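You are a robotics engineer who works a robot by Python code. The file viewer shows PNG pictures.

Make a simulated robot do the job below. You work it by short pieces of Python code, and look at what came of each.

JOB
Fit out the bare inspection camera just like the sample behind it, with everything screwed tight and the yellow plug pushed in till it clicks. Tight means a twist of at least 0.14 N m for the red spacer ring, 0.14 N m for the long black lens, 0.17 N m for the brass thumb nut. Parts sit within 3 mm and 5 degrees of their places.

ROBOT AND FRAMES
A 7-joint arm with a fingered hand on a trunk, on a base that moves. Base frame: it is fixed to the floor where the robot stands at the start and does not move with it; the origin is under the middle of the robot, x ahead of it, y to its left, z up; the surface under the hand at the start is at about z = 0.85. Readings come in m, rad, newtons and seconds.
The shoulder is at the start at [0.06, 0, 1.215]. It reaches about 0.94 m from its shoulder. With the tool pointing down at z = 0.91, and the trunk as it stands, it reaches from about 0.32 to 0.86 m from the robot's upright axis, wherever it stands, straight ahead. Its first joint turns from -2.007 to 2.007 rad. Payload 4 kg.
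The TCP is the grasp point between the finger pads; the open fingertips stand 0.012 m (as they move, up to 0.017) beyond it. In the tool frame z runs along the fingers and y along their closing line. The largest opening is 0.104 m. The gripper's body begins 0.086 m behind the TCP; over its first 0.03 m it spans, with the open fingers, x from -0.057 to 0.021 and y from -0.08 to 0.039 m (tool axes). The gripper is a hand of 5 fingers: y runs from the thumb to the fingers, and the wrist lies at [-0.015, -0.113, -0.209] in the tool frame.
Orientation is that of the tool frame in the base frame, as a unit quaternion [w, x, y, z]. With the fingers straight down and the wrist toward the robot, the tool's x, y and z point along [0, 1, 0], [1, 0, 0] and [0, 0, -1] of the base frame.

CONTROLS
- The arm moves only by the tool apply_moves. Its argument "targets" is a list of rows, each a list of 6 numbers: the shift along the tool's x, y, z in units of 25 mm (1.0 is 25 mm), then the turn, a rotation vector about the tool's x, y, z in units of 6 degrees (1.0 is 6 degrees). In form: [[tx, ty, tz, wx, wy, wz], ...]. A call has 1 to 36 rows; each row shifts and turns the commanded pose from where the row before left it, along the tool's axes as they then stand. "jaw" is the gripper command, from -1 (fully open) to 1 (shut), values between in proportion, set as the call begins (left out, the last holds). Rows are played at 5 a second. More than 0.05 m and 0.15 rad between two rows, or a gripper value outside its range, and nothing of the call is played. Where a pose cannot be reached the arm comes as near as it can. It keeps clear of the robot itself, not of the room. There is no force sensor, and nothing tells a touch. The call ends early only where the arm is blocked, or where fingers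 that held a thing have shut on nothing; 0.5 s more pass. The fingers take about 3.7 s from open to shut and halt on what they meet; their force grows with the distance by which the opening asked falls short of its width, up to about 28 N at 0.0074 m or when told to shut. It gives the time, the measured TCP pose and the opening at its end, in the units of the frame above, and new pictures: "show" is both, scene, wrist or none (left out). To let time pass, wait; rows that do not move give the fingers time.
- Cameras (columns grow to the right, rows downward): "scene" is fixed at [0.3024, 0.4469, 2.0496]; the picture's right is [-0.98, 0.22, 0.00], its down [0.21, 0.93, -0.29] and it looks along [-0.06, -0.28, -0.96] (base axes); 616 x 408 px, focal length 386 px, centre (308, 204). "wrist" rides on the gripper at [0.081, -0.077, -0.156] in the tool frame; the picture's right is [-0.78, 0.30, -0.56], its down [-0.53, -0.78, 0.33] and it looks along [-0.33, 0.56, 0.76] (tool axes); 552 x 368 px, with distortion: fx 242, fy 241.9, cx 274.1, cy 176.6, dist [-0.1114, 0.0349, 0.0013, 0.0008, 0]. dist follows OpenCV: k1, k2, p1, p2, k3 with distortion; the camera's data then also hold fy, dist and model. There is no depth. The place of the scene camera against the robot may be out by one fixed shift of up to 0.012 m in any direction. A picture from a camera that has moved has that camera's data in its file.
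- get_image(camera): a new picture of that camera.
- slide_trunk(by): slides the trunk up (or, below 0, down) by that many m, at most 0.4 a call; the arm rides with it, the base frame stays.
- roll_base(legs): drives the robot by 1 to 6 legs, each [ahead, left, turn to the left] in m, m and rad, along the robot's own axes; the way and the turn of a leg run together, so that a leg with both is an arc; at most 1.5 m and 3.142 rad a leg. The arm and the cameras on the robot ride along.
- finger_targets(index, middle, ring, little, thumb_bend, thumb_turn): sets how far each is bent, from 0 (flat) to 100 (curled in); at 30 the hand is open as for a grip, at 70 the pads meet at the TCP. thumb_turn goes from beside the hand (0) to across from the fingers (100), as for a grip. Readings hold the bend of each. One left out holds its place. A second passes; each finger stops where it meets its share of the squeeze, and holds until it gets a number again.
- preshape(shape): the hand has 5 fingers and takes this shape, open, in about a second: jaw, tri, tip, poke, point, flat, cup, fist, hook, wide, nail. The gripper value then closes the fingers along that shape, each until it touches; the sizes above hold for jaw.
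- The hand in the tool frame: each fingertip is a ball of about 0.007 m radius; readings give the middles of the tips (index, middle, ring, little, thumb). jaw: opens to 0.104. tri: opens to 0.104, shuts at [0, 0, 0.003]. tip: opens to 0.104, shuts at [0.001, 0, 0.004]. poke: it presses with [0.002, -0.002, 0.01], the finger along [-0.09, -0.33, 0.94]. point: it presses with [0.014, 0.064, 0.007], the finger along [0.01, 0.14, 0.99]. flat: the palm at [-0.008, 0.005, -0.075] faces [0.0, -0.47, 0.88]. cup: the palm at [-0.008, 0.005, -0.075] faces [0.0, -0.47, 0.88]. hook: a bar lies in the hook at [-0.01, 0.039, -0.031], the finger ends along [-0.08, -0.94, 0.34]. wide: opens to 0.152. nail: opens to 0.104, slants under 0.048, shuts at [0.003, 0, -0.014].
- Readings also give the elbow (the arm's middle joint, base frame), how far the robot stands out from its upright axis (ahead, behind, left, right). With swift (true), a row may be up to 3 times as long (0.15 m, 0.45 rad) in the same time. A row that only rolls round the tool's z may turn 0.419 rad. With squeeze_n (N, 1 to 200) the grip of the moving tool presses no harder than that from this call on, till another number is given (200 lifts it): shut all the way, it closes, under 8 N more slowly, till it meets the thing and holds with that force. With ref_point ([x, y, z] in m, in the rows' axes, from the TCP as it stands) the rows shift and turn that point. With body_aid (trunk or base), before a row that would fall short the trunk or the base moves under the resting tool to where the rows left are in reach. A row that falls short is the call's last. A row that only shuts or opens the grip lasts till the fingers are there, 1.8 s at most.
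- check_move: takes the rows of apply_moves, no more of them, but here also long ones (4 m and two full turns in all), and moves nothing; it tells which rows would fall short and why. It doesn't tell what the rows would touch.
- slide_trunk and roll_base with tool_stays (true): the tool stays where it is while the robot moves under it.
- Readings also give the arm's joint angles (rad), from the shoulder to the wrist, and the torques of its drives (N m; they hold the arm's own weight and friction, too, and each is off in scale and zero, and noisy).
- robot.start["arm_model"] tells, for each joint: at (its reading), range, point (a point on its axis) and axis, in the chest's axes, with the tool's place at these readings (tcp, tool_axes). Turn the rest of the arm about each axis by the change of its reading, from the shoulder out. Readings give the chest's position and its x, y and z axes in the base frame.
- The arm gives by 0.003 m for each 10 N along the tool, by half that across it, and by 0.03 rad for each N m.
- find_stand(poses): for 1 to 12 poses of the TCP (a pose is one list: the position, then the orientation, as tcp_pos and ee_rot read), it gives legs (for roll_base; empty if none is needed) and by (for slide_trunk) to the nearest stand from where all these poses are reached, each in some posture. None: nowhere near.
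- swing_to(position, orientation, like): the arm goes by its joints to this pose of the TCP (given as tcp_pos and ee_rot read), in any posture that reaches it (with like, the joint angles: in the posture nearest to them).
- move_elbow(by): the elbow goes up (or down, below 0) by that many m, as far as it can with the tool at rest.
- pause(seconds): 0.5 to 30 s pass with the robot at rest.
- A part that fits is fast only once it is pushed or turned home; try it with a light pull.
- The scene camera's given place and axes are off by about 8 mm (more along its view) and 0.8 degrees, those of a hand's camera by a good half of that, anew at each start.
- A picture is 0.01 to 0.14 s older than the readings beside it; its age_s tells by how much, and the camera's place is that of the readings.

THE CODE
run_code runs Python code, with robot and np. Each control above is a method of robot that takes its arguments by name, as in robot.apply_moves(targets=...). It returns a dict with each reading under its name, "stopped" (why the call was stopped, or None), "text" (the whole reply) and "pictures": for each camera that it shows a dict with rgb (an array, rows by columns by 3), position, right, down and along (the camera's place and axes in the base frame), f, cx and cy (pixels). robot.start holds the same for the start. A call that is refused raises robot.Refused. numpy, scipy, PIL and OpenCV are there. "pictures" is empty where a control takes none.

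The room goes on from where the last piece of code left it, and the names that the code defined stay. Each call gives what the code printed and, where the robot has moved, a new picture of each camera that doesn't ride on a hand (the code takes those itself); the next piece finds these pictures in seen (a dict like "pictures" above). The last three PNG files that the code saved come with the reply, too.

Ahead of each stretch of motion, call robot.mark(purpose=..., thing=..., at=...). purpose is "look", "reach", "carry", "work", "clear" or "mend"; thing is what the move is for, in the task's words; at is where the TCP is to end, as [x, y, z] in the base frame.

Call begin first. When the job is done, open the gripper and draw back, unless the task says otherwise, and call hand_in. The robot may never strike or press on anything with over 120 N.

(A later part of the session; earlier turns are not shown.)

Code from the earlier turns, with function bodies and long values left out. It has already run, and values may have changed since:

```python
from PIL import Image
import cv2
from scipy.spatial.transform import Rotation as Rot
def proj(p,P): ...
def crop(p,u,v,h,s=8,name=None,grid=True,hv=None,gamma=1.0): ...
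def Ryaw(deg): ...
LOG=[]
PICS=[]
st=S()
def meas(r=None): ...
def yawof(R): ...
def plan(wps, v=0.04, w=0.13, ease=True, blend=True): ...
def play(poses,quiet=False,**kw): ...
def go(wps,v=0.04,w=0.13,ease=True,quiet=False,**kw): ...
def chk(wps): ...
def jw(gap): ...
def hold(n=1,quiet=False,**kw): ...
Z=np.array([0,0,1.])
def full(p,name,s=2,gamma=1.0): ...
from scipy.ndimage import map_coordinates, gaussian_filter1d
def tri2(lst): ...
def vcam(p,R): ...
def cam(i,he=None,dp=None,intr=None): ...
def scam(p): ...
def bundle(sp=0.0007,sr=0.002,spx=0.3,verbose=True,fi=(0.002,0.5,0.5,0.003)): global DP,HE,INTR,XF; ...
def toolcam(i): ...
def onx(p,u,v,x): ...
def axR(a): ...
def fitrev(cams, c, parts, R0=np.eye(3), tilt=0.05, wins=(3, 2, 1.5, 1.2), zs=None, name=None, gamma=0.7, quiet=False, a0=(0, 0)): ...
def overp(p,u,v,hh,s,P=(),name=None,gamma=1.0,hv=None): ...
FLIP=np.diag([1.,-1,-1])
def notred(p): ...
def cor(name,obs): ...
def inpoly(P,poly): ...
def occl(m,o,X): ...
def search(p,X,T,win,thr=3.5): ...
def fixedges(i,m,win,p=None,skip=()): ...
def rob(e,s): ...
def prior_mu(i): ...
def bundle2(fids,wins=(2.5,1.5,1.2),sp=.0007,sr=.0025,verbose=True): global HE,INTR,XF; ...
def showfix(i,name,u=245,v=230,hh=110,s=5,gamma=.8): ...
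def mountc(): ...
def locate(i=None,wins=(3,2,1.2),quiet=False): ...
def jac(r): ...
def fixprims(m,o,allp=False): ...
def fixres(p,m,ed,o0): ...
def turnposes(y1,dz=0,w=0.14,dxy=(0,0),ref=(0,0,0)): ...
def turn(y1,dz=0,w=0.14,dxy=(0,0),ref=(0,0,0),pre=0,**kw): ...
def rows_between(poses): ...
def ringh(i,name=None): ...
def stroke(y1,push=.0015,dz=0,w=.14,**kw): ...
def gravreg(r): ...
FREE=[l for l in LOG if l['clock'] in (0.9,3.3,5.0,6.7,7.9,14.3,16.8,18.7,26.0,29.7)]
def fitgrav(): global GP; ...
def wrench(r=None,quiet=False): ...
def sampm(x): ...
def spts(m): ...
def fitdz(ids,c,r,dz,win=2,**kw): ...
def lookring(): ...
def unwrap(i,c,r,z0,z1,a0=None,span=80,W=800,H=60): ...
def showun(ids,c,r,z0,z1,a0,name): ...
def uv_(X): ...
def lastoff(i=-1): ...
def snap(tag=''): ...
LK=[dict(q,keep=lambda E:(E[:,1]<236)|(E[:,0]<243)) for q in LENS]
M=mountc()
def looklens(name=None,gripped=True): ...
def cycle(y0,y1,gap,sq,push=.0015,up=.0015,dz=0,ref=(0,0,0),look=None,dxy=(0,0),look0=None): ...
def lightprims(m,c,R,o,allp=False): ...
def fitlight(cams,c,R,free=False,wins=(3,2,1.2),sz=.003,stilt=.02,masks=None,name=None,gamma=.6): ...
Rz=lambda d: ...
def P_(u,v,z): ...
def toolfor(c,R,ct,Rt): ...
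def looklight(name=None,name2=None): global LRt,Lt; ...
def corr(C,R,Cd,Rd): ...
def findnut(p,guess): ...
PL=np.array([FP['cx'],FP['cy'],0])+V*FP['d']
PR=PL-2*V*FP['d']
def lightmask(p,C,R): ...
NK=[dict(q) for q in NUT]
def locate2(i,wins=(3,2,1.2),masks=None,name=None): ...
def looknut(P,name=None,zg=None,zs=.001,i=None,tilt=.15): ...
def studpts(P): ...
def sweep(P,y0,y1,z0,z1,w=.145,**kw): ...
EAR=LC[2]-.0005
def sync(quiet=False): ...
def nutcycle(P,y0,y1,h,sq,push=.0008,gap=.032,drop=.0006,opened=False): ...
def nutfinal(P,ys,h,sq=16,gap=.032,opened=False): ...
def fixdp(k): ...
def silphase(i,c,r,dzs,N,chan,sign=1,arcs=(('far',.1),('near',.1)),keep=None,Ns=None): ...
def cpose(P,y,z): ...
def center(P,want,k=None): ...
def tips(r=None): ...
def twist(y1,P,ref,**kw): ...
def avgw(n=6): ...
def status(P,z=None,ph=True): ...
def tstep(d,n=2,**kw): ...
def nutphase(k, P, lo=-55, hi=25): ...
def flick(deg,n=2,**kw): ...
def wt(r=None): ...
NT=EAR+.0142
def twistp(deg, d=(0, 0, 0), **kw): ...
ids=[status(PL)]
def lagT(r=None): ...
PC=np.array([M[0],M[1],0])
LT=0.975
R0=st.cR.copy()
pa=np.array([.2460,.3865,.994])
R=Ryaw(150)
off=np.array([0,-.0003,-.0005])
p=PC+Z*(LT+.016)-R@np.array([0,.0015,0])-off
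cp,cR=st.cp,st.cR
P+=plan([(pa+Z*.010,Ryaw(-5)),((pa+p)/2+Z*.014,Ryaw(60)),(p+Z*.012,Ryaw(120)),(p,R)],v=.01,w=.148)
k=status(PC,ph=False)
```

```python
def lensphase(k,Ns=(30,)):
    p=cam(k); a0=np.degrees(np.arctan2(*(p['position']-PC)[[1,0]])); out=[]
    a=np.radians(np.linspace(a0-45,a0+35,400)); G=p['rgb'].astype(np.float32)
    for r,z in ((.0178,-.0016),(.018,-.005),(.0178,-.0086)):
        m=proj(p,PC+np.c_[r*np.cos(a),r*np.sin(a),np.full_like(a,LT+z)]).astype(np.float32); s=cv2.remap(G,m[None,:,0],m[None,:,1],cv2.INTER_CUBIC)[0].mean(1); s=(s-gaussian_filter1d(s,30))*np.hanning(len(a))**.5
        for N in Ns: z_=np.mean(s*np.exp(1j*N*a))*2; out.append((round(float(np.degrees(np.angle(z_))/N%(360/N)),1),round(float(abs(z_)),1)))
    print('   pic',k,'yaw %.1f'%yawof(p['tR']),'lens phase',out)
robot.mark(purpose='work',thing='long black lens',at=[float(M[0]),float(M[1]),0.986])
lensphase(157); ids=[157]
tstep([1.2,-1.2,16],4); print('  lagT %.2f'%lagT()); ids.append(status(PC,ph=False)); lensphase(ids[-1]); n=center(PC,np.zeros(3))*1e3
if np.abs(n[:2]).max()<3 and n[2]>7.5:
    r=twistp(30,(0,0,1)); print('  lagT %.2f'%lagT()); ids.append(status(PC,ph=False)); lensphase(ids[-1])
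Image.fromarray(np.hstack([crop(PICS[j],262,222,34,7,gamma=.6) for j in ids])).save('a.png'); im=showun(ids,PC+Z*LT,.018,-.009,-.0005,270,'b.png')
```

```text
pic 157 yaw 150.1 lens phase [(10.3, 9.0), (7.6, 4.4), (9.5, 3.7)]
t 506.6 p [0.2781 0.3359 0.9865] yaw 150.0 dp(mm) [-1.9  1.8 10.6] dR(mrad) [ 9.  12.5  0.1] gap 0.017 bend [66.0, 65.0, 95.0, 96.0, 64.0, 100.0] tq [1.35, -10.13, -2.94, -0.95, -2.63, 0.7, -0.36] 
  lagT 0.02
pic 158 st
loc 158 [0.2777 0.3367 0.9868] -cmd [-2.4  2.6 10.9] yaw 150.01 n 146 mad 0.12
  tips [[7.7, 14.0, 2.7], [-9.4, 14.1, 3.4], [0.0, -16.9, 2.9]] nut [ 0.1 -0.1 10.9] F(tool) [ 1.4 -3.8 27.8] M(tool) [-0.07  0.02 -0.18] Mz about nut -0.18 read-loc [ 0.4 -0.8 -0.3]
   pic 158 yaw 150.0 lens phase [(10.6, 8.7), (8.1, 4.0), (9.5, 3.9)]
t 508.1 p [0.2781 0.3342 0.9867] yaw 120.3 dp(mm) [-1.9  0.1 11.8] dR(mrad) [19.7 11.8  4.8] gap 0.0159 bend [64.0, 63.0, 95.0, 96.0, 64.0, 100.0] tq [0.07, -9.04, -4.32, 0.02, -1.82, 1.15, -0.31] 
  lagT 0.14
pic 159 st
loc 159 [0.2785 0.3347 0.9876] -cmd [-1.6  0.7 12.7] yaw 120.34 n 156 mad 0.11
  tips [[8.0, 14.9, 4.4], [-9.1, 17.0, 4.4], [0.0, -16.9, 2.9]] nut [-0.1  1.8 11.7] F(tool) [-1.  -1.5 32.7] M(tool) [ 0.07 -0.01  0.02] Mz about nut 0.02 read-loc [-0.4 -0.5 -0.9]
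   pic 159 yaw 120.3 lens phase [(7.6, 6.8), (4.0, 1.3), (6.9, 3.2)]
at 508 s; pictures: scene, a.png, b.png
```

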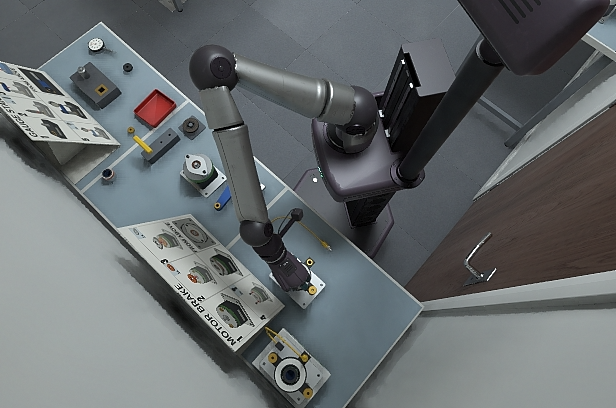

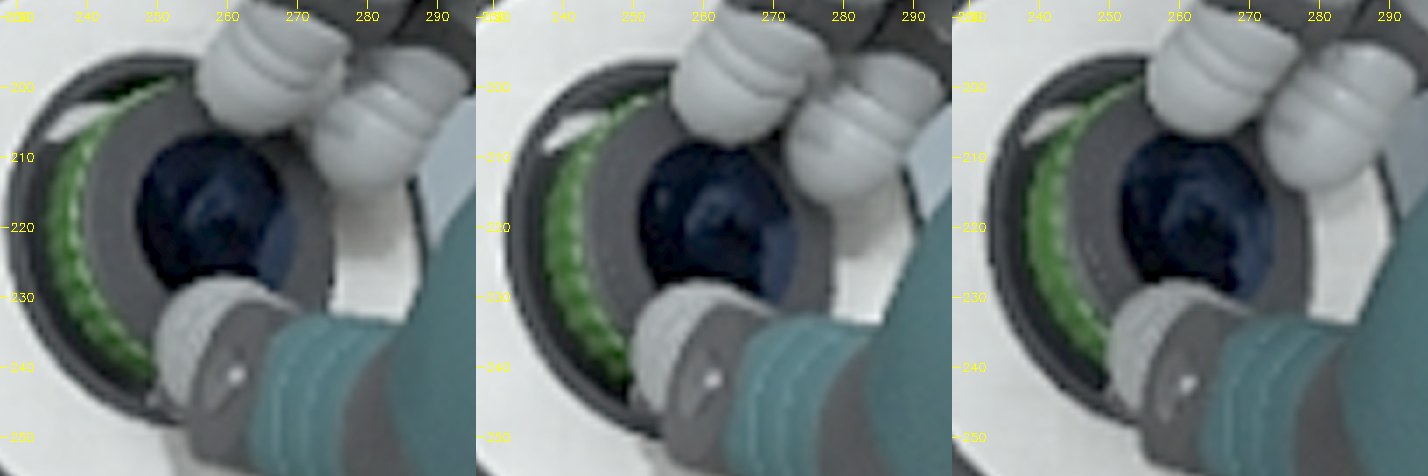

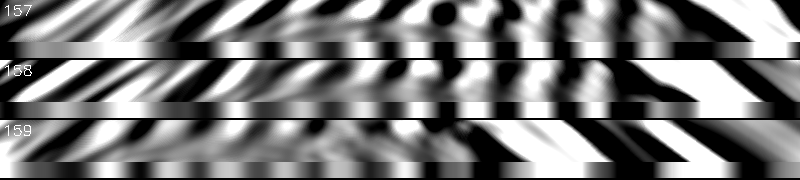

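```python
for j in range(4):
    r=twistp(33,(0,0,0)); print('  lagT %.2f'%lagT()); ids.append(status(PC,ph=False)); lensphase(ids[-1]); n=center(PC,np.zeros(3))*1e3
    if np.abs(n[:2]).max()>4 or r['stopped'] or n[2]<7.5 or tips()[2,0]<-2.5 or lagT()>.25: break
Image.fromarray(np.hstack([crop(PICS[j],262,222,34,6,gamma=.6) for j in ids[-4:]])).save('a.png')
```

```text
t 509.6 p [0.2776 0.3337 0.9869] yaw 87.1 dp(mm) [-2.4 -0.4 12. ] dR(mrad) [18.  -6.2  2.4] gap 0.0195 bend [65.0, 64.0, 95.0, 96.0, 62.0, 100.0] tq [0.56, -5.41, -3.44, -0.06, -0.2, 1.62, -0.38] 
  lagT 0.04
pic 160 st
loc 160 [0.2782 0.3356 0.9869] -cmd [-1.9  1.5 12. ] yaw 87.20 n 197 mad 0.11
  tips [[7.8, 14.8, 2.9], [-9.4, 14.7, 3.4], [0.4, -17.2, 2.3]] nut [ 0.7  0.8 11. ] F(tool) [-3.2  0.  29.8] M(tool) [ 0.06  0.   -0.02] Mz about nut -0.02 read-loc [-0.6 -1.9 -0. ]
   pic 160 yaw 87.2 lens phase [(7.8, 8.5), (10.7, 2.2), (7.6, 3.6)]
t 511.1 p [0.2777 0.3333 0.9871] yaw 53.9 dp(mm) [-2.3 -0.8 12.2] dR(mrad) [ 21.3 -13.   -1.8] gap 0.0184 bend [64.0, 64.0, 95.0, 96.0, 62.0, 100.0] tq [1.61, -0.92, -2.68, 0.08, 0.34, 1.21, -0.4] 
  lagT -0.11
pic 161 st
loc 161 [0.2781 0.3349 0.9873] -cmd [-2.   0.8 12.4] yaw 53.96 n 176 mad 0.12
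  tips [[9.6, 15.3, 3.6], [-9.0, 14.6, 4.1], [0.4, -17.2, 2.3]] nut [ 1.3  0.8 11.4] F(tool) [-4.3  4.7 31.7] M(tool) [ 0.09 -0.01 -0.03] Mz about nut -0.04 read-loc [-0.4 -1.6 -0.2]
   pic 161 yaw 54.0 lens phase [(9.4, 6.7), (0.0, 2.2), (9.5, 2.0)]
t 512.5 p [0.276  0.3345 0.9861] yaw 21.5 dp(mm) [-4.   0.4 11.2] dR(mrad) [ 2.  -1.2  8.9] gap 0.0376 bend [45.0, 69.0, 96.0, 97.0, 62.0, 100.0] tq [3.35, -3.42, -3.5, -2.37, -0.36, -1.48, -0.06] 
  lagT 0.24
pic 162 st
loc 162 [0.2761 0.3347 0.9846] -cmd [-3.9  0.6  9.7] yaw 21.56 n 123 mad 0.12
  tips [[8.4, 37.7, 6.3], [-8.8, 11.7, 1.1], [-1.6, -12.9, 0.7]] nut [1.2 2.  8.7] F(tool) [-1.3 15.  27. ] M(tool) [-0.21  0.01  0.  ] Mz about nut -0.02 read-loc [-0.1 -0.2  1.5]
   pic 162 yaw 21.6 lens phase [(3.8, 4.9), (7.6, 0.3), (4.2, 0.9)]
t 514.5 p [0.2726 0.3331 0.9827] yaw -11.6 dp(mm) [-7.4 -1.   7.8] dR(mrad) [-9.5 15.   6.9] gap 0.0331 bend [43.0, 71.0, 100.0, 100.0, 65.0, 100.0] tq [0.89, -12.97, -1.04, -4.87, -0.95, -0.35, 0.32] STOP stopped in row 4: the held thing left the tool; the commanded pose is now the measured one
clock: 514.5
tcp_pos: [0.2726, 0.3331, 0.9827]
ee_rot: [-0.001, 0.775, 0.632, -0.009]
finger_gap: 0.0331
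shape: tri
bend: [43.0, 71.0, 100.0, 100.0, 65.0, 100.0]
fingertips: [[0.0082, 0.0406, 0.0062], [-0.0085, 0.0074, -0.0001], [-0.0248, -0.0038, -0.0658], [-0.0359, -0.0058, -0.0701], [-0.0073, -0.0077, -0.0005]]
joint angles: [-1.175, 0.597, 0.127, 2.07, 2.023, -0.801, -0.723]
joint torques: [0.89, -12.97, -1.04, -4.87, -0.95, -0.35, 0.32]
elbow: [0.135, 0.1809, 1.5059]
joints allow a turn about the tool's z of: [4.712, -5.236]
trunk travel left (down, up): [-0.795, 0.195]
robot x, y, heading: [-0.0007, -0.0035, 0.0]
stands out: [0.328, 0.276, 0.404, 0.276]
chest position: [0.0011, 0.0019, 1.2145]
chest axes: [[1.0, -0.0007, 0.0001], [0.0007, 1.0, -0.0013], [-0.0001, 0.0013, 1.0]]
stopped in row 4: the held thing left the tool; the commanded pose is now the measured one
  lagT 0.25
pic 163 st
loc 163 [0.2715 0.3331 0.9826] -cmd [-1.1 -0.  -0.1] yaw -11.58 n 112 mad 0.12
  tips [[8.2, 40.6, 6.2], [-8.5, 7.4, -0.1], [-7.3, -7.7, -0.5]] nut [4.7 5.3 6.6] F(tool) [4.1 4.4 4.7] M(tool) [-0.05  0.1   0.09] Mz about nut 0.10 read-loc [1.1 0.  0.1]
   pic 163 yaw -11.6 lens phase [(3.7, 5.7), (9.7, 0.6), (2.6, 0.8)]
at 515 s; pictures: scene, a.png
```

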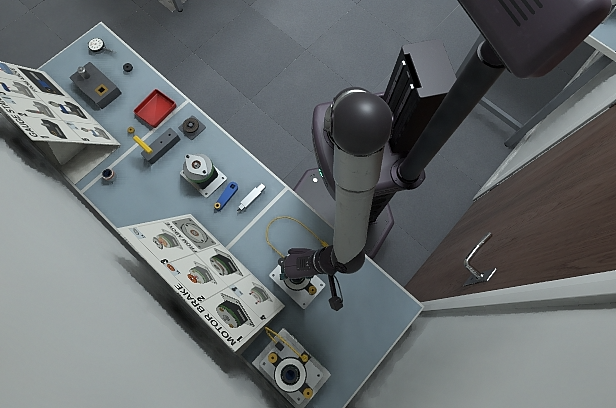

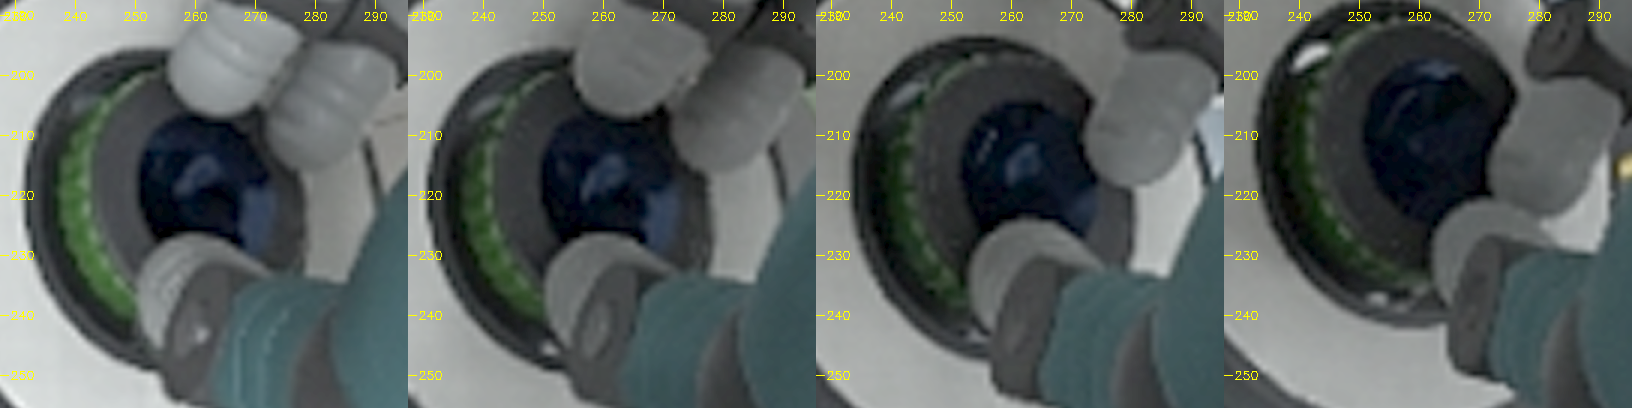

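```python
robot.mark(purpose='work',thing='long black lens',at=[float(M[0]),float(M[1]),0.986])
sync(True); R=Ryaw(75); off=np.array([.0003,-.0006,-.0005]); p=PC+Z*(LT+.0165)-R@np.array([.0005,.0025,0])-off
play([(st.cp+Z*.006,st.cR),(st.cp+Z*.011,st.cR)],quiet=True)
play(plan([(p,R)],v=.008,w=.145),jaw=jw(.021)); st.y=75; FREE.append(LOG[-1]); sync(); ids=[status(PC,ph=False)]; lensphase(ids[-1])
crop(PICS[ids[-1]],264,224,50,9,'a.png',gamma=.6);
```

```text
t 518.7 p [0.2785 0.3354 0.9945] yaw 75.2 dp(mm) [1.4 0.8 2.5] dR(mrad) [-2.2 -1.7  3.2] gap 0.0215 bend [62.0, 62.0, 95.0, 96.0, 62.0, 100.0] tq [-0.07, -11.17, 2.86, -4.1, -0.18, -0.73, 0.0] 
sync dp [ 0.   0.4 -0.2] dR [-0.1  0.3 -0. ] res 0.37
pic 164 st
loc 164 [0.2781 0.3355 0.9933] -cmd [0.9 0.4 1.5] yaw 75.23 n 187 mad 0.11
  tips [[8.5, 17.0, 3.1], [-9.6, 17.5, 4.0], [-0.1, -18.0, 3.0]] nut [ 0.7  1.  17.4] F(tool) [ 0.3  0.1 -0.3] M(tool) [ 0.01  0.01 -0.05] Mz about nut -0.05 read-loc [ 0.4 -0.1  1.2]
   pic 164 yaw 75.2 lens phase [(4.7, 10.9), (7.3, 2.6), (5.0, 2.5)]
at 519 s; pictures: scene, a.png
```

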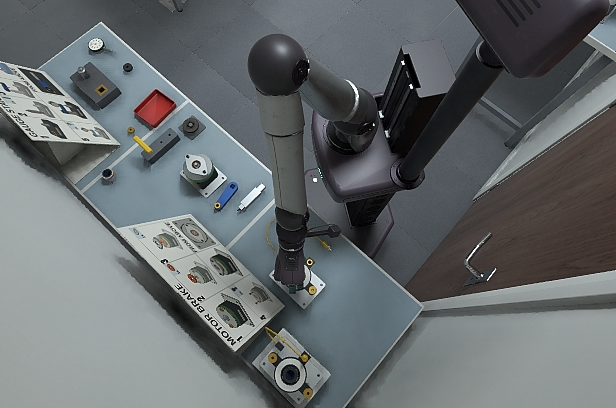

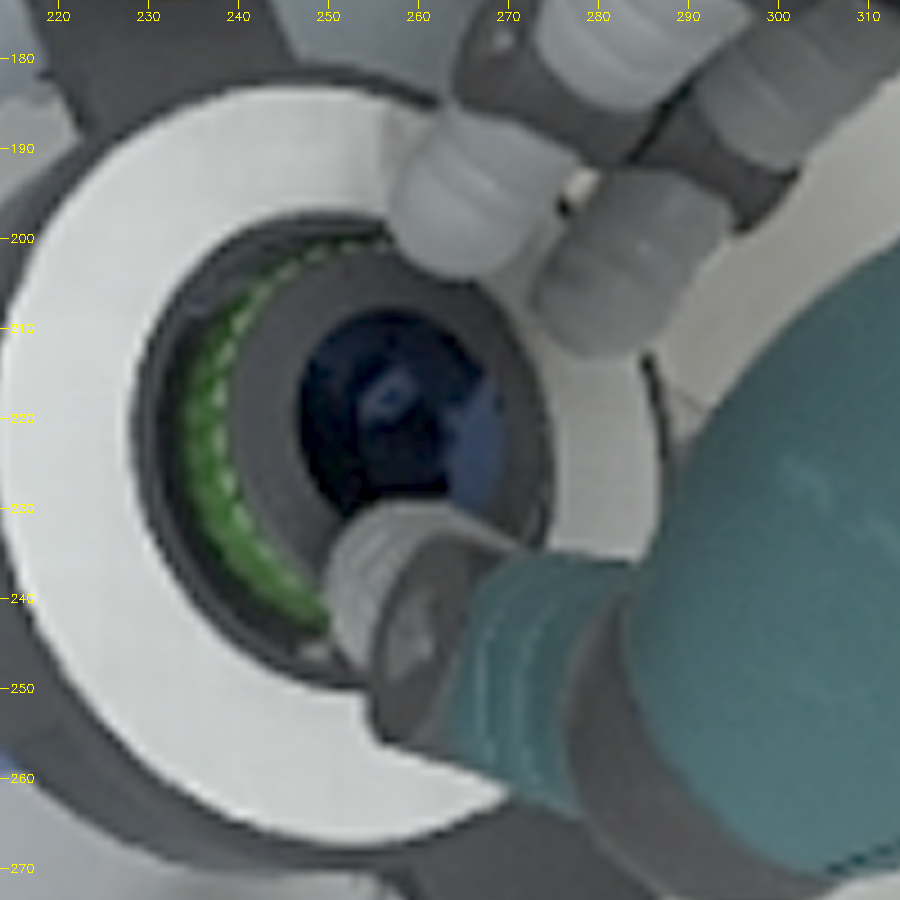

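```python
tstep([.3,-1.5,17],4); print('  lagT %.2f'%lagT()); ids.append(status(PC,ph=False)); lensphase(ids[-1])
for j in range(5):
    r=twistp(8.4,(0,0,.3)); print('  lagT %.2f'%lagT()); ids.append(status(PC,ph=False)); lensphase(ids[-1]); n=center(PC,np.zeros(3))*1e3
    if np.abs(n[:2]).max()>4.5 or r['stopped'] or n[2]<7.5 or tips()[2,0]<-6 or st.r['finger_gap']>.027: break
Image.fromarray(np.hstack([crop(PICS[j],262,222,34,4,gamma=.6) for j in ids[1:]])).save('a.png'); im=showun(ids,PC+Z*LT,.018,-.009,-.0005,195,'b.png')
```

```text
t 520.1 p [0.2788 0.3368 0.9838] yaw 75.2 dp(mm) [2.3 3.1 9. ] dR(mrad) [  6.7 -11.2   3.2] gap 0.0241 bend [62.0, 64.0, 95.0, 97.0, 61.0, 100.0] tq [0.22, -4.55, -1.16, 1.45, 0.06, 1.94, -0.16] 
  lagT 0.10
pic 165 st
loc 165 [0.2786 0.3366 0.9845] -cmd [2.1 2.9 9.7] yaw 75.27 n 185 mad 0.11
  tips [[8.4, 18.0, 4.3], [-8.6, 17.1, 0.7], [-0.1, -18.0, 3.0]] nut [ 1.1 -0.3  8.6] F(tool) [ 0.2 -2.7 21.8] M(tool) [0.09 0.04 0.02] Mz about nut 0.02 read-loc [ 0.2  0.2 -0.7]
   pic 165 yaw 75.3 lens phase [(4.6, 9.4), (7.4, 2.9), (4.4, 3.9)]
t 521.0 p [0.2769 0.3352 0.9845] yaw 66.7 dp(mm) [ 0.4  1.5 10. ] dR(mrad) [  5.8 -11.7   1.5] gap 0.0209 bend [63.0, 67.0, 100.0, 100.0, 63.0, 100.0] tq [0.72, -3.77, -2.08, 0.93, 0.29, 1.41, -0.16] 
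  lagT 0.02
pic 166 st
loc 166 [0.2767 0.3354 0.9843] -cmd [0.2 1.8 9.7] yaw 66.81 n 177 mad 0.12
  tips [[8.4, 18.0, 4.3], [-8.6, 14.0, 0.9], [-3.0, -15.6, 2.0]] nut [-0.3  1.3  8.4] F(tool) [-2.1 -0.6 23.8] M(tool) [ 0.05 -0.01  0.15] Mz about nut 0.15 read-loc [ 0.2 -0.2  0.2]
   pic 166 yaw 66.8 lens phase [(4.6, 7.3), (6.6, 3.0), (5.0, 2.7)]
t 521.8 p [0.2764 0.3366 0.9839] yaw 58.6 dp(mm) [-0.1  2.9  9.7] dR(mrad) [ 8.  -8.8  6.4] gap 0.0221 bend [63.0, 67.0, 100.0, 100.0, 62.0, 100.0] tq [1.24, -3.53, -2.57, 0.99, 0.47, 1.23, -0.19] 
  lagT 0.16
pic 167 st
loc 167 [0.2762 0.3366 0.9838] -cmd [-0.2  2.9  9.6] yaw 58.60 n 167 mad 0.11
  tips [[9.1, 16.2, 3.0], [-8.3, 14.9, 0.9], [-4.8, -15.3, 0.7]] nut [-1.1  0.6  7.9] F(tool) [-3.6 -0.8 22.8] M(tool) [ 0.07 -0.02  0.19] Mz about nut 0.19 read-loc [0.2 0.  0.1]
   pic 167 yaw 58.6 lens phase [(2.8, 6.5), (5.5, 2.7), (4.0, 2.2)]
t 522.7 p [0.2762 0.3367 0.9843] yaw 50.6 dp(mm) [-0.3  3.  10.4] dR(mrad) [ 6.8 -4.9 13.9] gap 0.0208 bend [63.0, 66.0, 100.0, 100.0, 63.0, 100.0] tq [1.12, -2.3, -2.06, 1.6, 0.57, 1.58, -0.17] 
  lagT 0.39
pic 168 st
loc 168 [0.2759 0.3366 0.9842] -cmd [-0.6  3.  10.3] yaw 50.57 n 156 mad 0.11
  tips [[8.1, 16.0, 3.4], [-7.4, 15.8, 0.8], [-4.9, -14.0, 1.4]] nut [-1.3  1.   8.3] F(tool) [-2.9 -0.8 24.3] M(tool) [0.13 0.01 0.18] Mz about nut 0.18 read-loc [0.3 0.1 0.1]
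   pic 168 yaw 50.6 lens phase [(10.5, 6.9), (0.9, 2.0), (11.0, 1.2)]
t 523.5 p [0.2764 0.3349 0.9843] yaw 41.7 dp(mm) [-0.1  1.2 10.7] dR(mrad) [ 6.6 -9.8  5.9] gap 0.0222 bend [63.0, 66.0, 98.0, 99.0, 62.0, 100.0] tq [0.6, -1.62, -0.96, 1.78, 0.58, 1.69, -0.09] 
  lagT 0.17
pic 169 st
loc 169 [0.2772 0.3365 0.9839] -cmd [ 0.8  2.8 10.3] yaw 41.85 n 152 mad 0.09
  tips [[8.1, 16.0, 3.4], [-8.8, 16.0, 0.8], [-7.2, -15.3, 0.9]] nut [-0.2  0.2  8. ] F(tool) [-1.1 -0.2 25.6] M(tool) [0.11 0.01 0.21] Mz about nut 0.21 read-loc [-0.8 -1.6  0.4]
   pic 169 yaw 41.9 lens phase [(10.0, 6.6), (0.7, 1.5), (10.7, 1.7)]
at 524 s; pictures: scene, a.png, b.png
```

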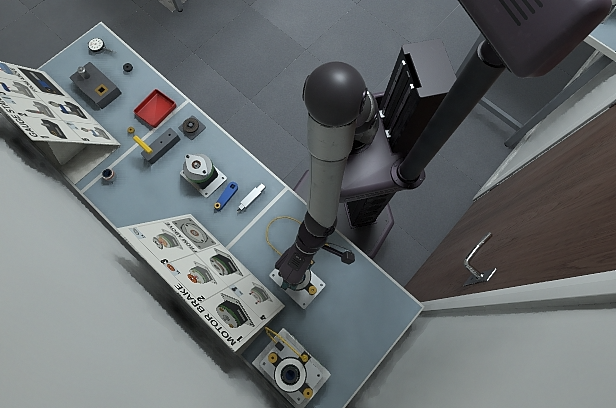

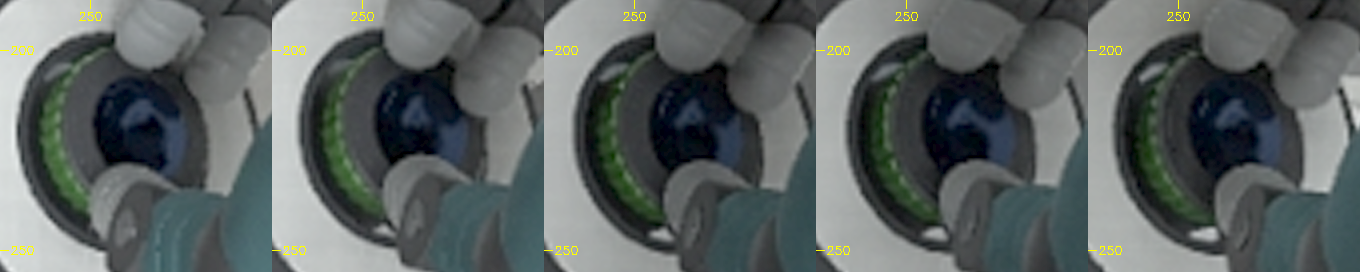

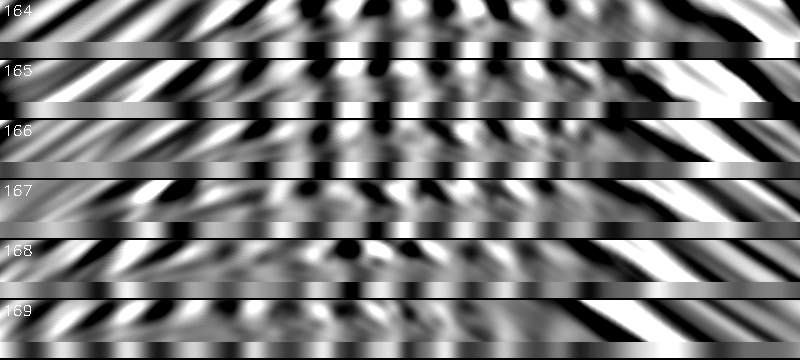

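```python
for j in range(2):
    r=twistp(8.4,(-1,0,4.5 if j==0 else .5)); print('  lagT %.2f'%lagT()); ids.append(status(PC,ph=False)); lensphase(ids[-1]); n=center(PC,np.zeros(3))*1e3
    if np.abs(n[:2]).max()>4.5 or r['stopped'] or n[2]<6 or tips()[2,0]<-10 or st.r['finger_gap']>.027: break
Image.fromarray(np.hstack([crop(PICS[j],262,222,34,7,gamma=.6) for j in ids[-3:]])).save('a.png'); im=showun(ids[-4:],PC+Z*LT,.018,-.009,-.0005,170,'b.png')
```

```text
t 524.4 p [0.2765 0.3353 0.9841] yaw 33.5 dp(mm) [-0.6  2.4 15. ] dR(mrad) [  7.6 -11.2   9.4] gap 0.0226 bend [64.0, 66.0, 100.0, 100.0, 62.0, 100.0] tq [1.3, 3.27, -1.72, 5.14, 1.06, 2.43, -0.18] 
  lagT 0.26
pic 170 st
loc 170 [0.2772 0.3369 0.9837] -cmd [ 0.1  4.  14.6] yaw 33.56 n 132 mad 0.12
  tips [[9.7, 16.2, 3.4], [-8.8, 16.0, 0.8], [-7.4, -14.9, 0.8]] nut [-0.5  0.1  7.8] F(tool) [-2.9 -0.3 37.5] M(tool) [0.08 0.02 0.29] Mz about nut 0.29 read-loc [-0.7 -1.6  0.4]
   pic 170 yaw 33.6 lens phase [(6.3, 6.0), (9.6, 1.2), (7.6, 1.0)]
t 525.1 p [0.2765 0.3349 0.984 ] yaw 25.2 dp(mm) [-1.1  2.9 15.4] dR(mrad) [  2.9 -14.    9.9] gap 0.0224 bend [64.0, 66.0, 100.0, 100.0, 63.0, 100.0] tq [1.75, 4.63, -1.19, 5.53, 1.4, 2.16, -0.22] 
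  lagT 0.26
pic 171 st
loc 171 [0.2772 0.3366 0.9836] -cmd [-0.4  4.6 15. ] yaw 25.26 n 129 mad 0.14
  tips [[9.7, 16.2, 3.4], [-7.6, 15.9, 1.3], [-7.7, -13.9, 1.0]] nut [-0.2  0.3  7.7] F(tool) [-3.2  1.  41.2] M(tool) [ 0.05 -0.04  0.34] Mz about nut 0.34 read-loc [-0.7 -1.7  0.4]
   pic 171 yaw 25.3 lens phase [(0.1, 4.9), (2.8, 0.6), (1.3, 0.9)]
at 525 s; pictures: scene, a.png, b.png
```

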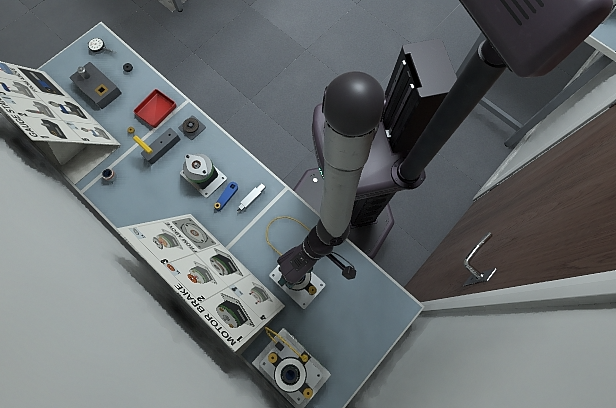

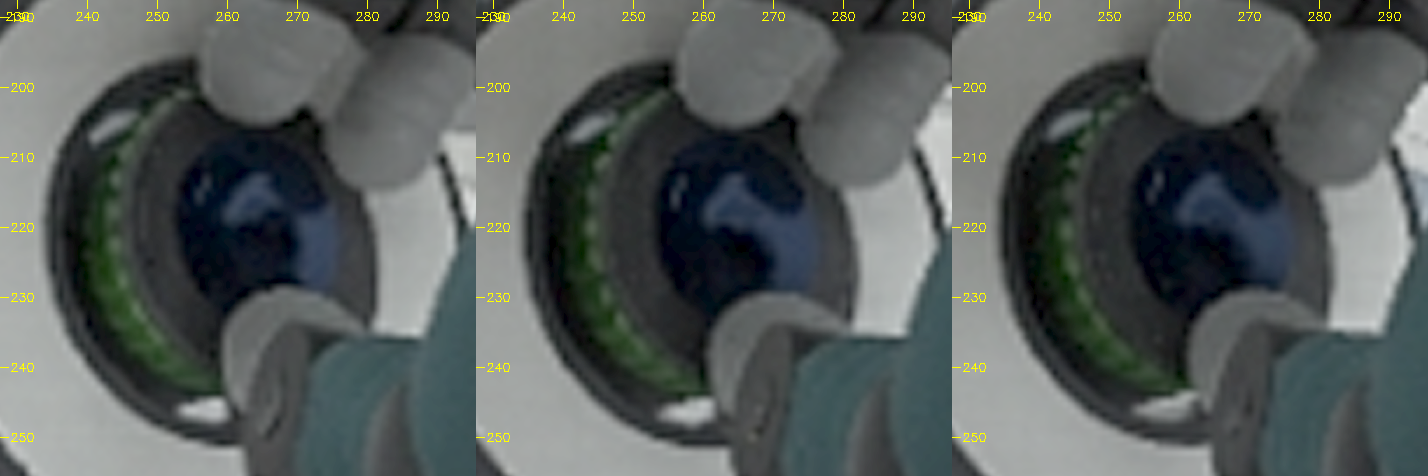

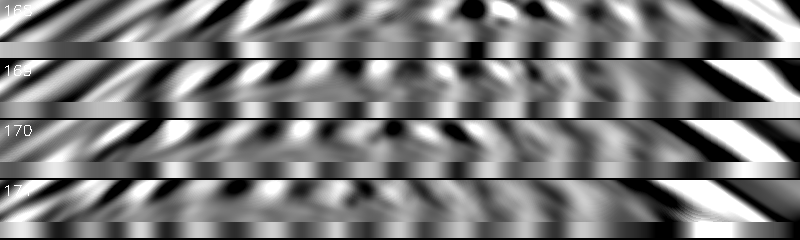

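```python
NA=np.array([.7215,-.278,.864])
robot.mark(purpose='reach',thing='brass thumb nut',at=[.7215,-.278,.864])
R0=st.cR.copy(); pa=np.array([.2772,.3360,.992])
play([((st.cp+pa)/2,R0),(pa,R0)],quiet=True); k0=snap('lensdone'); sync(True)
wps=[(pa+Z*.035,R0),(P_(.425,-.2,1.035),Ryaw(12)),(P_(.425,-.60,1.02),Ryaw(-5)),(NA+Z*.12,Ryaw(-5)),(NA+Z*.055,Ryaw(-5))]
chk(wps)
```

```text
pic 172 lensdone
every row is in reach
fingertips at the last pose, as now bent (base frame): [[0.739, -0.271, 0.915], [0.739, -0.288, 0.915], [0.714, -0.302, 0.979], [0.712, -0.313, 0.984], [0.705, -0.276, 0.916]]
at 526 s; pictures: scene
```

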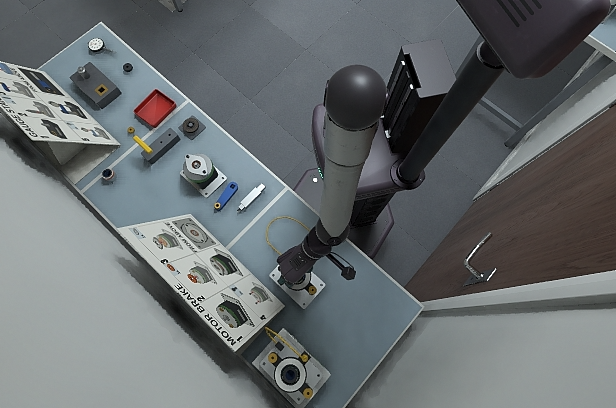

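```python
locate2(172); lensphase(172)
wps=[(pa+Z*.04,R0),(P_(.42,-.05,1.06),Ryaw(18)),(P_(.42,-.58,1.05),Ryaw(-5)),(NA+Z*.14,Ryaw(-5)),(NA+Z*.085,Ryaw(-5))]
P=plan(wps,v=.03); print(len(P)); play(P,jaw=jw(.034)); st.y=-5; FREE.append(LOG[-1]); sync(); k=snap('nutA'); full(PICS[k],'a.png',gamma=.8); print(proj(cam(k),NA))
```

```text
loc 172 [0.2775 0.336  0.9916] -cmd [ 0.3 -0.  -0.4] yaw 24.65 n 128 mad 0.12
   pic 172 yaw 24.7 lens phase [(11.3, 5.8), (4.7, 0.8), (0.6, 0.6)]
31
t 533.4 p [ 0.7205 -0.2775  0.9484] yaw -4.6 dp(mm) [-1.   0.5 -0.6] dR(mrad) [2.9 2.7 6.6] gap 0.0349 bend [57.0, 57.0, 95.0, 96.0, 56.0, 100.0] tq [-0.3, -24.45, 1.04, -7.01, 0.21, -0.72, 0.07] 
sync dp [ 0.5  0.9 -0.4] dR [-0.8  0.1  0.3] res 0.2
pic 173 nutA
[[226.1767 233.0009]]
at 533 s; pictures: scene, a.png
```

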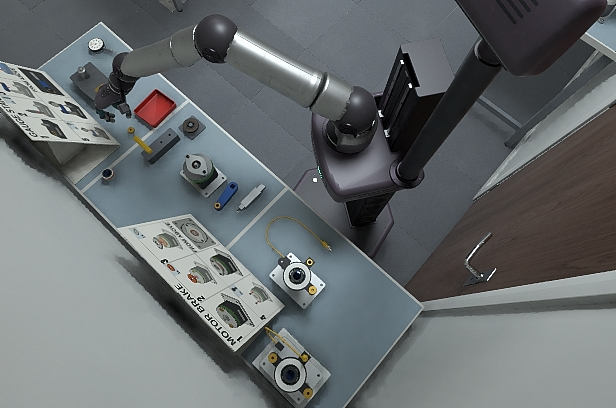

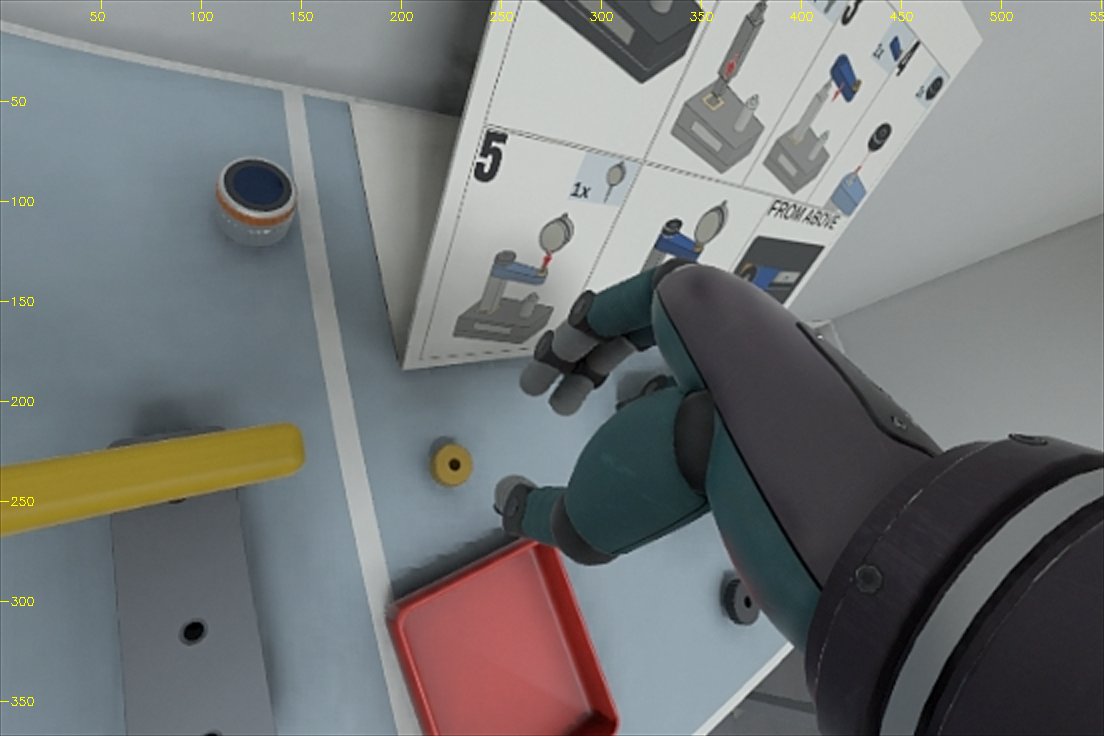

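```python
c=cam(173); g=findnut(c,NA); n1,_,_=fitrev([c],g,NK,tilt=.01,zs=.0005,wins=(2,1.5,1.2),quiet=True); print(g,n1)
go([(np.array([n1[0],n1[1],.893])+Ryaw(-5)@np.array([.001,.0013,0])+np.array([.0008,0,0]),Ryaw(-5))],v=.02); sync(True); k=snap('nutA'); tc=toolcam(k); c=cam(k)
g=findnut(tc,c['tR'].T@(n1-c['tp'])); print('pred',c['tR'].T@(n1-c['tp'])*1e3)
for zs in (.0005,.005):
    n_,nR_,_=fitrev([tc],g,NK,FLIP,tilt=.02,zs=zs,name='a.png',wins=(2,1.5,1.2),quiet=True); print(zs,n_*1e3)
print(fitrev([cam(173),cam(k)],n1,NK,tilt=.01,zs=.01,wins=(2,1.5,1.2),quiet=True)[0])
```

```text
[ 0.7229 -0.2785  0.864 ] [ 0.7229 -0.2782  0.864 ]
t 534.8 p [ 0.7266 -0.2786  0.8933] yaw -4.6 dp(mm) [ 1.5 -1.3  0.3] dR(mrad) [2.9 2.7 6.6] gap 0.0349 bend [57.0, 57.0, 95.0, 96.0, 56.0, 100.0] tq [-0.3, -24.35, 1.02, -7.09, 0.16, -0.53, 0.05] 
pic 174 nutA
pred [-0.1713 -3.6328 29.4891]
0.0005 [-0.2736 -2.5813 29.5074]
0.005 [-0.8534 -2.0064 30.8781]
[ 0.7214 -0.2762  0.8695]
at 535 s; pictures: scene, a.png
```

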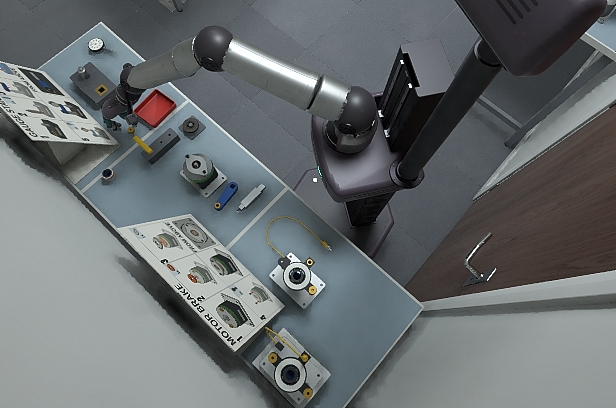

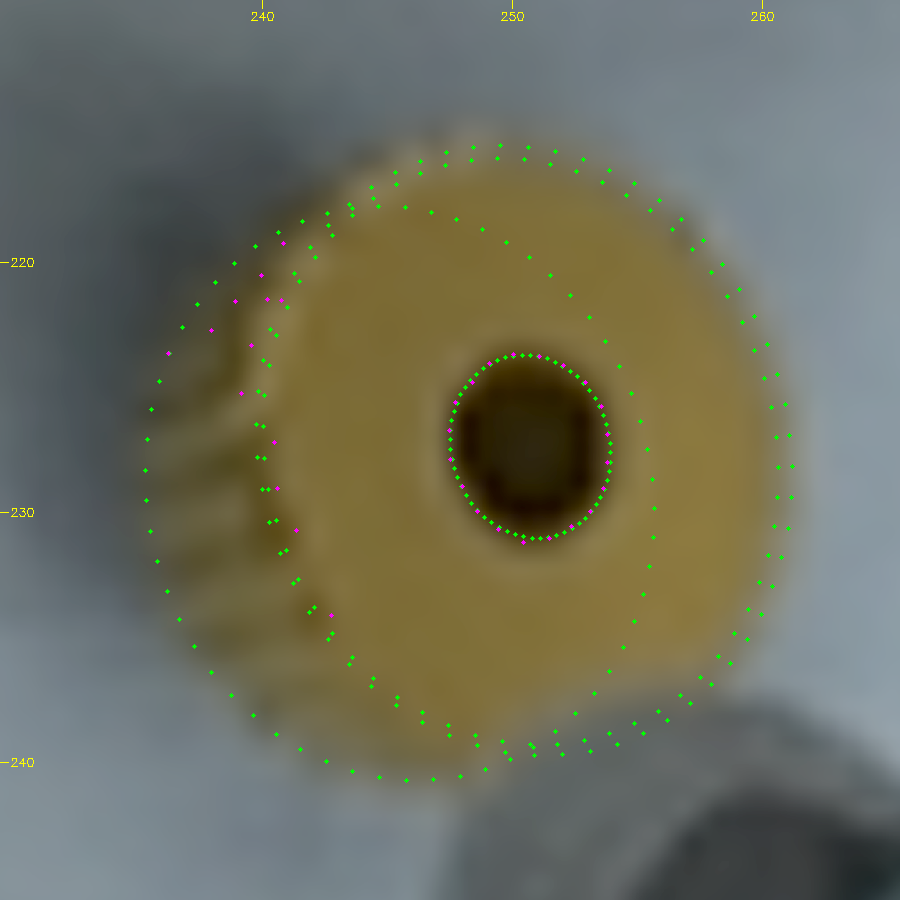

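```python
print([{a:(round(float(b),5) if isinstance(b,(float,np.floating)) else b) for a,b in q.items() if a!='keep'} for q in NK])
th=lambda E:np.hypot(E[:,0]-257.5,E[:,1]-247)>12
NF=[dict(q,keep=th) for q in NK]
n_,nR_,_=fitrev([tc],g,NF,FLIP,tilt=.02,zs=.01,name='a.png',wins=(2,1.5,1.2)); print(n_*1e3)
for j in (112,113,120,122,123,124,130):
    t_=toolcam(j); c_=cam(j); tr=c_['tR'].T@(PL+Z*NT-c_['tp']); th2=lambda E:np.hypot(E[:,0]-257.5,E[:,1]-245)>13
    a=fitrev([t_],tr,[dict(q,keep=th2) for q in NK],FLIP,tilt=.05,zs=.01,wins=(2,1.5,1.2),quiet=True)[0]; print(j,(tr*1e3).round(1),((a-tr)*1e3).round(1))
for j,p in enumerate(PICS[:80]):
    if abs(p['cp'][2]-.8598)<.002 or abs(p['cp'][2]-.901)<.001 or (j>55 and abs(p['cp'][2]-.994)<.001): print(j,p['tag'],p['cp'],p['tp'],p['tp_read'])
```

```text
[{'dz': 0.0, 'r': 0.01083, 'sign': 1, 'chan': [-0.7, -0.3, 1], 'arc': ('far', 0.05), 'n': 40}, {'dz': -0.0095, 'r': 0.01053, 'sign': 1, 'chan': [-0.7, -0.3, 1], 'arc': ('near', 0.05), 'n': 40}, {'dz': 0.0, 'r': 0.00317, 'sr': 0.0003, 'sign': 1, 'chan': [0.6, 0.4, 0], 'n': 20}, {'dz': -0.00031, 'r': 0.01042, 'sign': -1, 'chan': [0.6, 0.4, 0], 'arc': ('near', 0.6), 'n': 40, 'thr': 12}]
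rev c [-0.0012 -0.0016  0.0319] +- [0.8 0.7 1.8] axis [-0.002  0.005 -1.   ] +- [0.018 0.018] dz [-0.  -9.5  0.  -0.3] r [10.83 10.53  3.26 10.42] mad 0.07 n 62
[-1.2075 -1.6496 31.8807]
112 [-2.8 -1.1 -2.5] [ 0.  -0.1 -0.2]
113 [-4.7 -0.5 -2.8] [ 0.1 -0.2 -0.6]
120 [-0.8  0.3 -3.1] [-0.2  0.   0.3]
122 [-0.4  1.7 -2.2] [-0.2 -0.3 -0.2]
123 [-1.8  0.1 -3.9] [-0.  -0.1 -0.1]
124 [ 0.5 -0.1 -2.6] [ 0.4 -0.4 -0.9]
130 [ 0.8 -0.3 -2.5] [ 0.3 -0.4 -0.5]
Traceback (most recent call last):
  File "code141", line 10, in <module>
    if abs(p['cp'][2]-.8598)<.002 or abs(p['cp'][2]-.901)<.001 or (j>55 and abs(p['cp'][2]-.994)<.001): print(j,p['tag'],p['cp'],p['tp'],p['tp_read'])
           ~^^^^^^
KeyError: 'cp'
at 535 s; pictures: a.png
```

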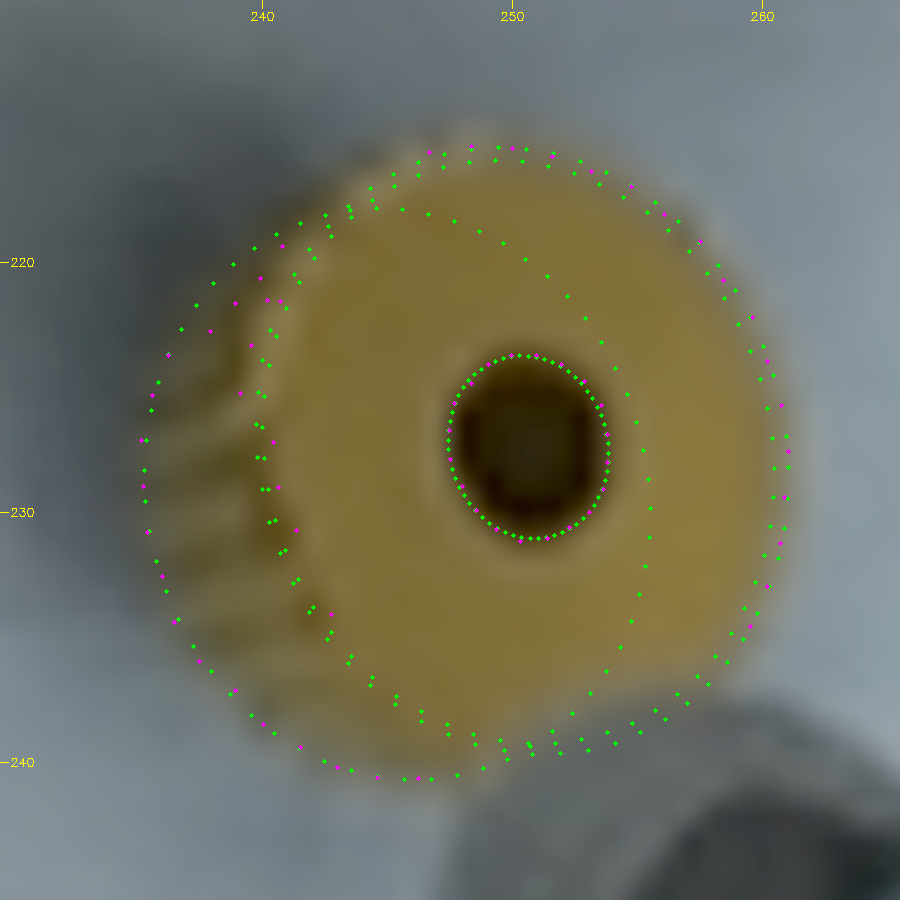

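```python
def nutin(k=None,zg=-.001,tilt=.05,name=None,rad=13,zs=.01):
    k=snap('nut') if k is None else k; tc=toolcam(k); uv=proj(tc,np.array(PICS[k]['tips'][4]))[0]+[0,0]; g=findnut(tc,np.array([0,0,zg])); ms=[(uv,rad)]+[(proj(tc,np.array(PICS[k]['tips'][j]))[0],0) for j in (0,1)]
    kp=lambda E:np.all([np.hypot(*(E-u).T)>r for u,r in ms],0)
    n_,nR_,_=fitrev([tc],g,[dict(q,keep=kp) for q in NK],FLIP,tilt=tilt,zs=zs,name=name,wins=(2,1.5,1.2),quiet=True); print('  nut top in tool',(n_*1e3).round(1),'axis',nR_[:,2].round(3)); return n_,nR_
go([(st.cp+st.cR@np.array([-.0005,-.0005,.0322]),st.cR)],v=.012); wt(); sync(True); n_,_=nutin(name='a.png',tilt=.02)
```

```text
t 536.1 p [ 0.7236 -0.277   0.863 ] yaw -4.6 dp(mm) [-0.9  1.   2.4] dR(mrad) [0.5 1.4 6.3] gap 0.0349 bend [57.0, 57.0, 95.0, 96.0, 56.0, 100.0] tq [0.44, -22.57, 1.28, -5.81, 0.17, -0.35, -0.04] 
  tips [[7.5, 23.5, 4.8], [-9.0, 24.1, 3.6], [-0.4, -25.5, 3.1]] F(tool) [-0.2 -0.2  2.9] M(tool) [-0.07  0.07 -0.06]
pic 175 nut
  nut top in tool [-1.2 -0.9 -0.1] axis [-0.001  0.004 -1.   ]
at 536 s; pictures: scene, a.png
```

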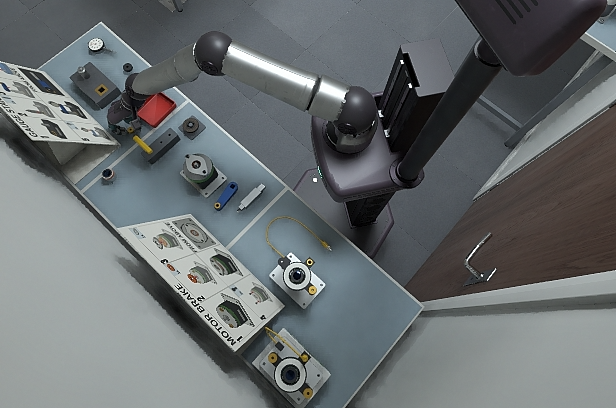

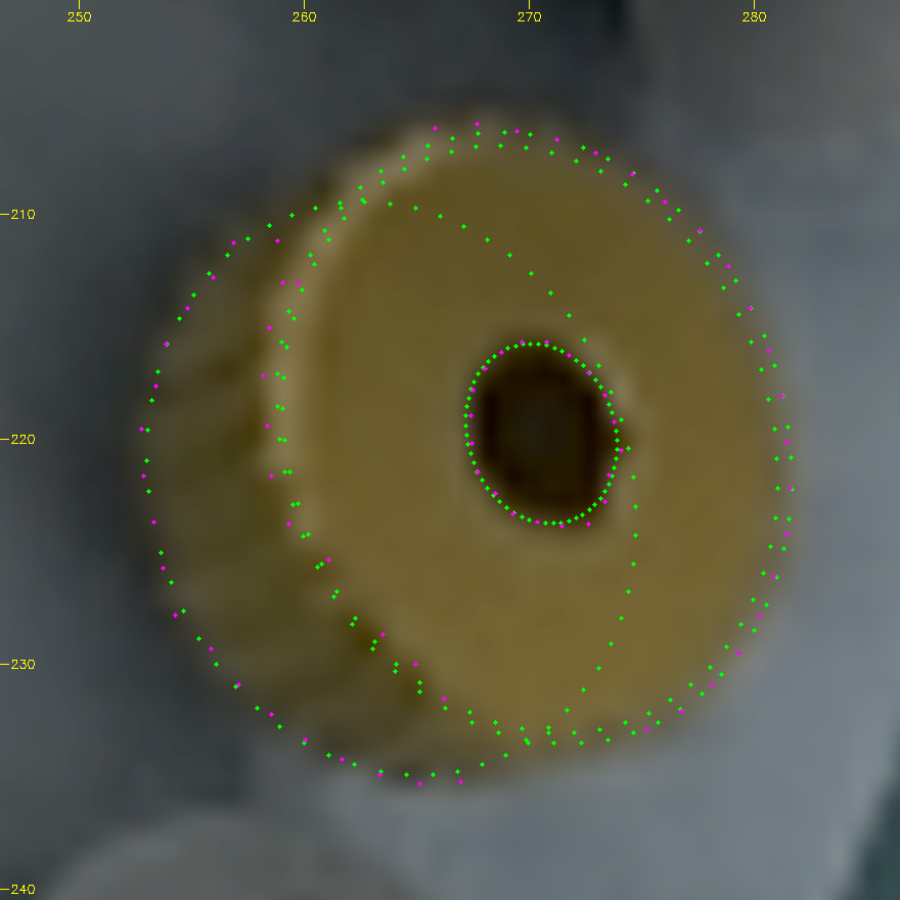

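```python
tstep([-.3,0,1.1],1,jaw=1,squeeze_n=12); hold(1,jaw=1,squeeze_n=12); wt(); nutin()
robot.mark(purpose='carry',thing='brass thumb nut',at=[float(PR[0]),float(PR[1]),0.984])
go([(st.cp+Z*.03,st.cR)],v=.012,ease=False); wt(); sync(True); n_,nR_=nutin(name='a.png',tilt=.15)
```

```text
t 536.8 p [ 0.724  -0.2775  0.8628] yaw -4.8 dp(mm) [-0.3  0.9  3.1] dR(mrad) [ 3.4 -1.5  3.8] gap 0.0219 bend [64.0, 64.0, 95.0, 96.0, 60.0, 100.0] tq [-0.45, -20.97, 0.76, -5.75, -0.07, -0.26, 0.03] 
t 537.7 p [ 0.7232 -0.2774  0.8628] yaw -4.8 dp(mm) [-1.1  1.   3.1] dR(mrad) [0.8 4.2 3.8] gap 0.0147 bend [68.0, 67.0, 97.0, 97.0, 62.0, 100.0] tq [-0.77, -21.43, 0.94, -6.08, 0.02, -0.58, 0.04] 
  tips [[8.3, 10.5, 2.9], [-9.4, 12.1, 3.5], [0.1, -17.5, 3.2]] F(tool) [0.  2.4 5.7] M(tool) [ 0.03 -0.05  0.09]
pic 176 nut
  nut top in tool [-0.9 -1.1 -1.2] axis [-0.026  0.008 -1.   ]
t 538.9 p [ 0.7243 -0.2785  0.8898] yaw -4.6 dp(mm) [-0.  -0.1  0.1] dR(mrad) [0.8 4.2 6.7] gap 0.0125 bend [67.0, 66.0, 100.0, 100.0, 63.0, 100.0] tq [-0.63, -24.63, 1.0, -7.43, 0.14, -0.45, 0.07] 
  tips [[8.1, 11.4, 4.1], [-7.8, 11.9, 4.3], [1.1, -16.7, 3.3]] F(tool) [ 0.7 -0.4 -0.4] M(tool) [ 0.04 -0.06  0.07]
pic 177 nut
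  nut top in tool [-1.5  0.1  0.7] axis [-0.081  0.019 -0.997]
at 539 s; pictures: scene, a.png
```

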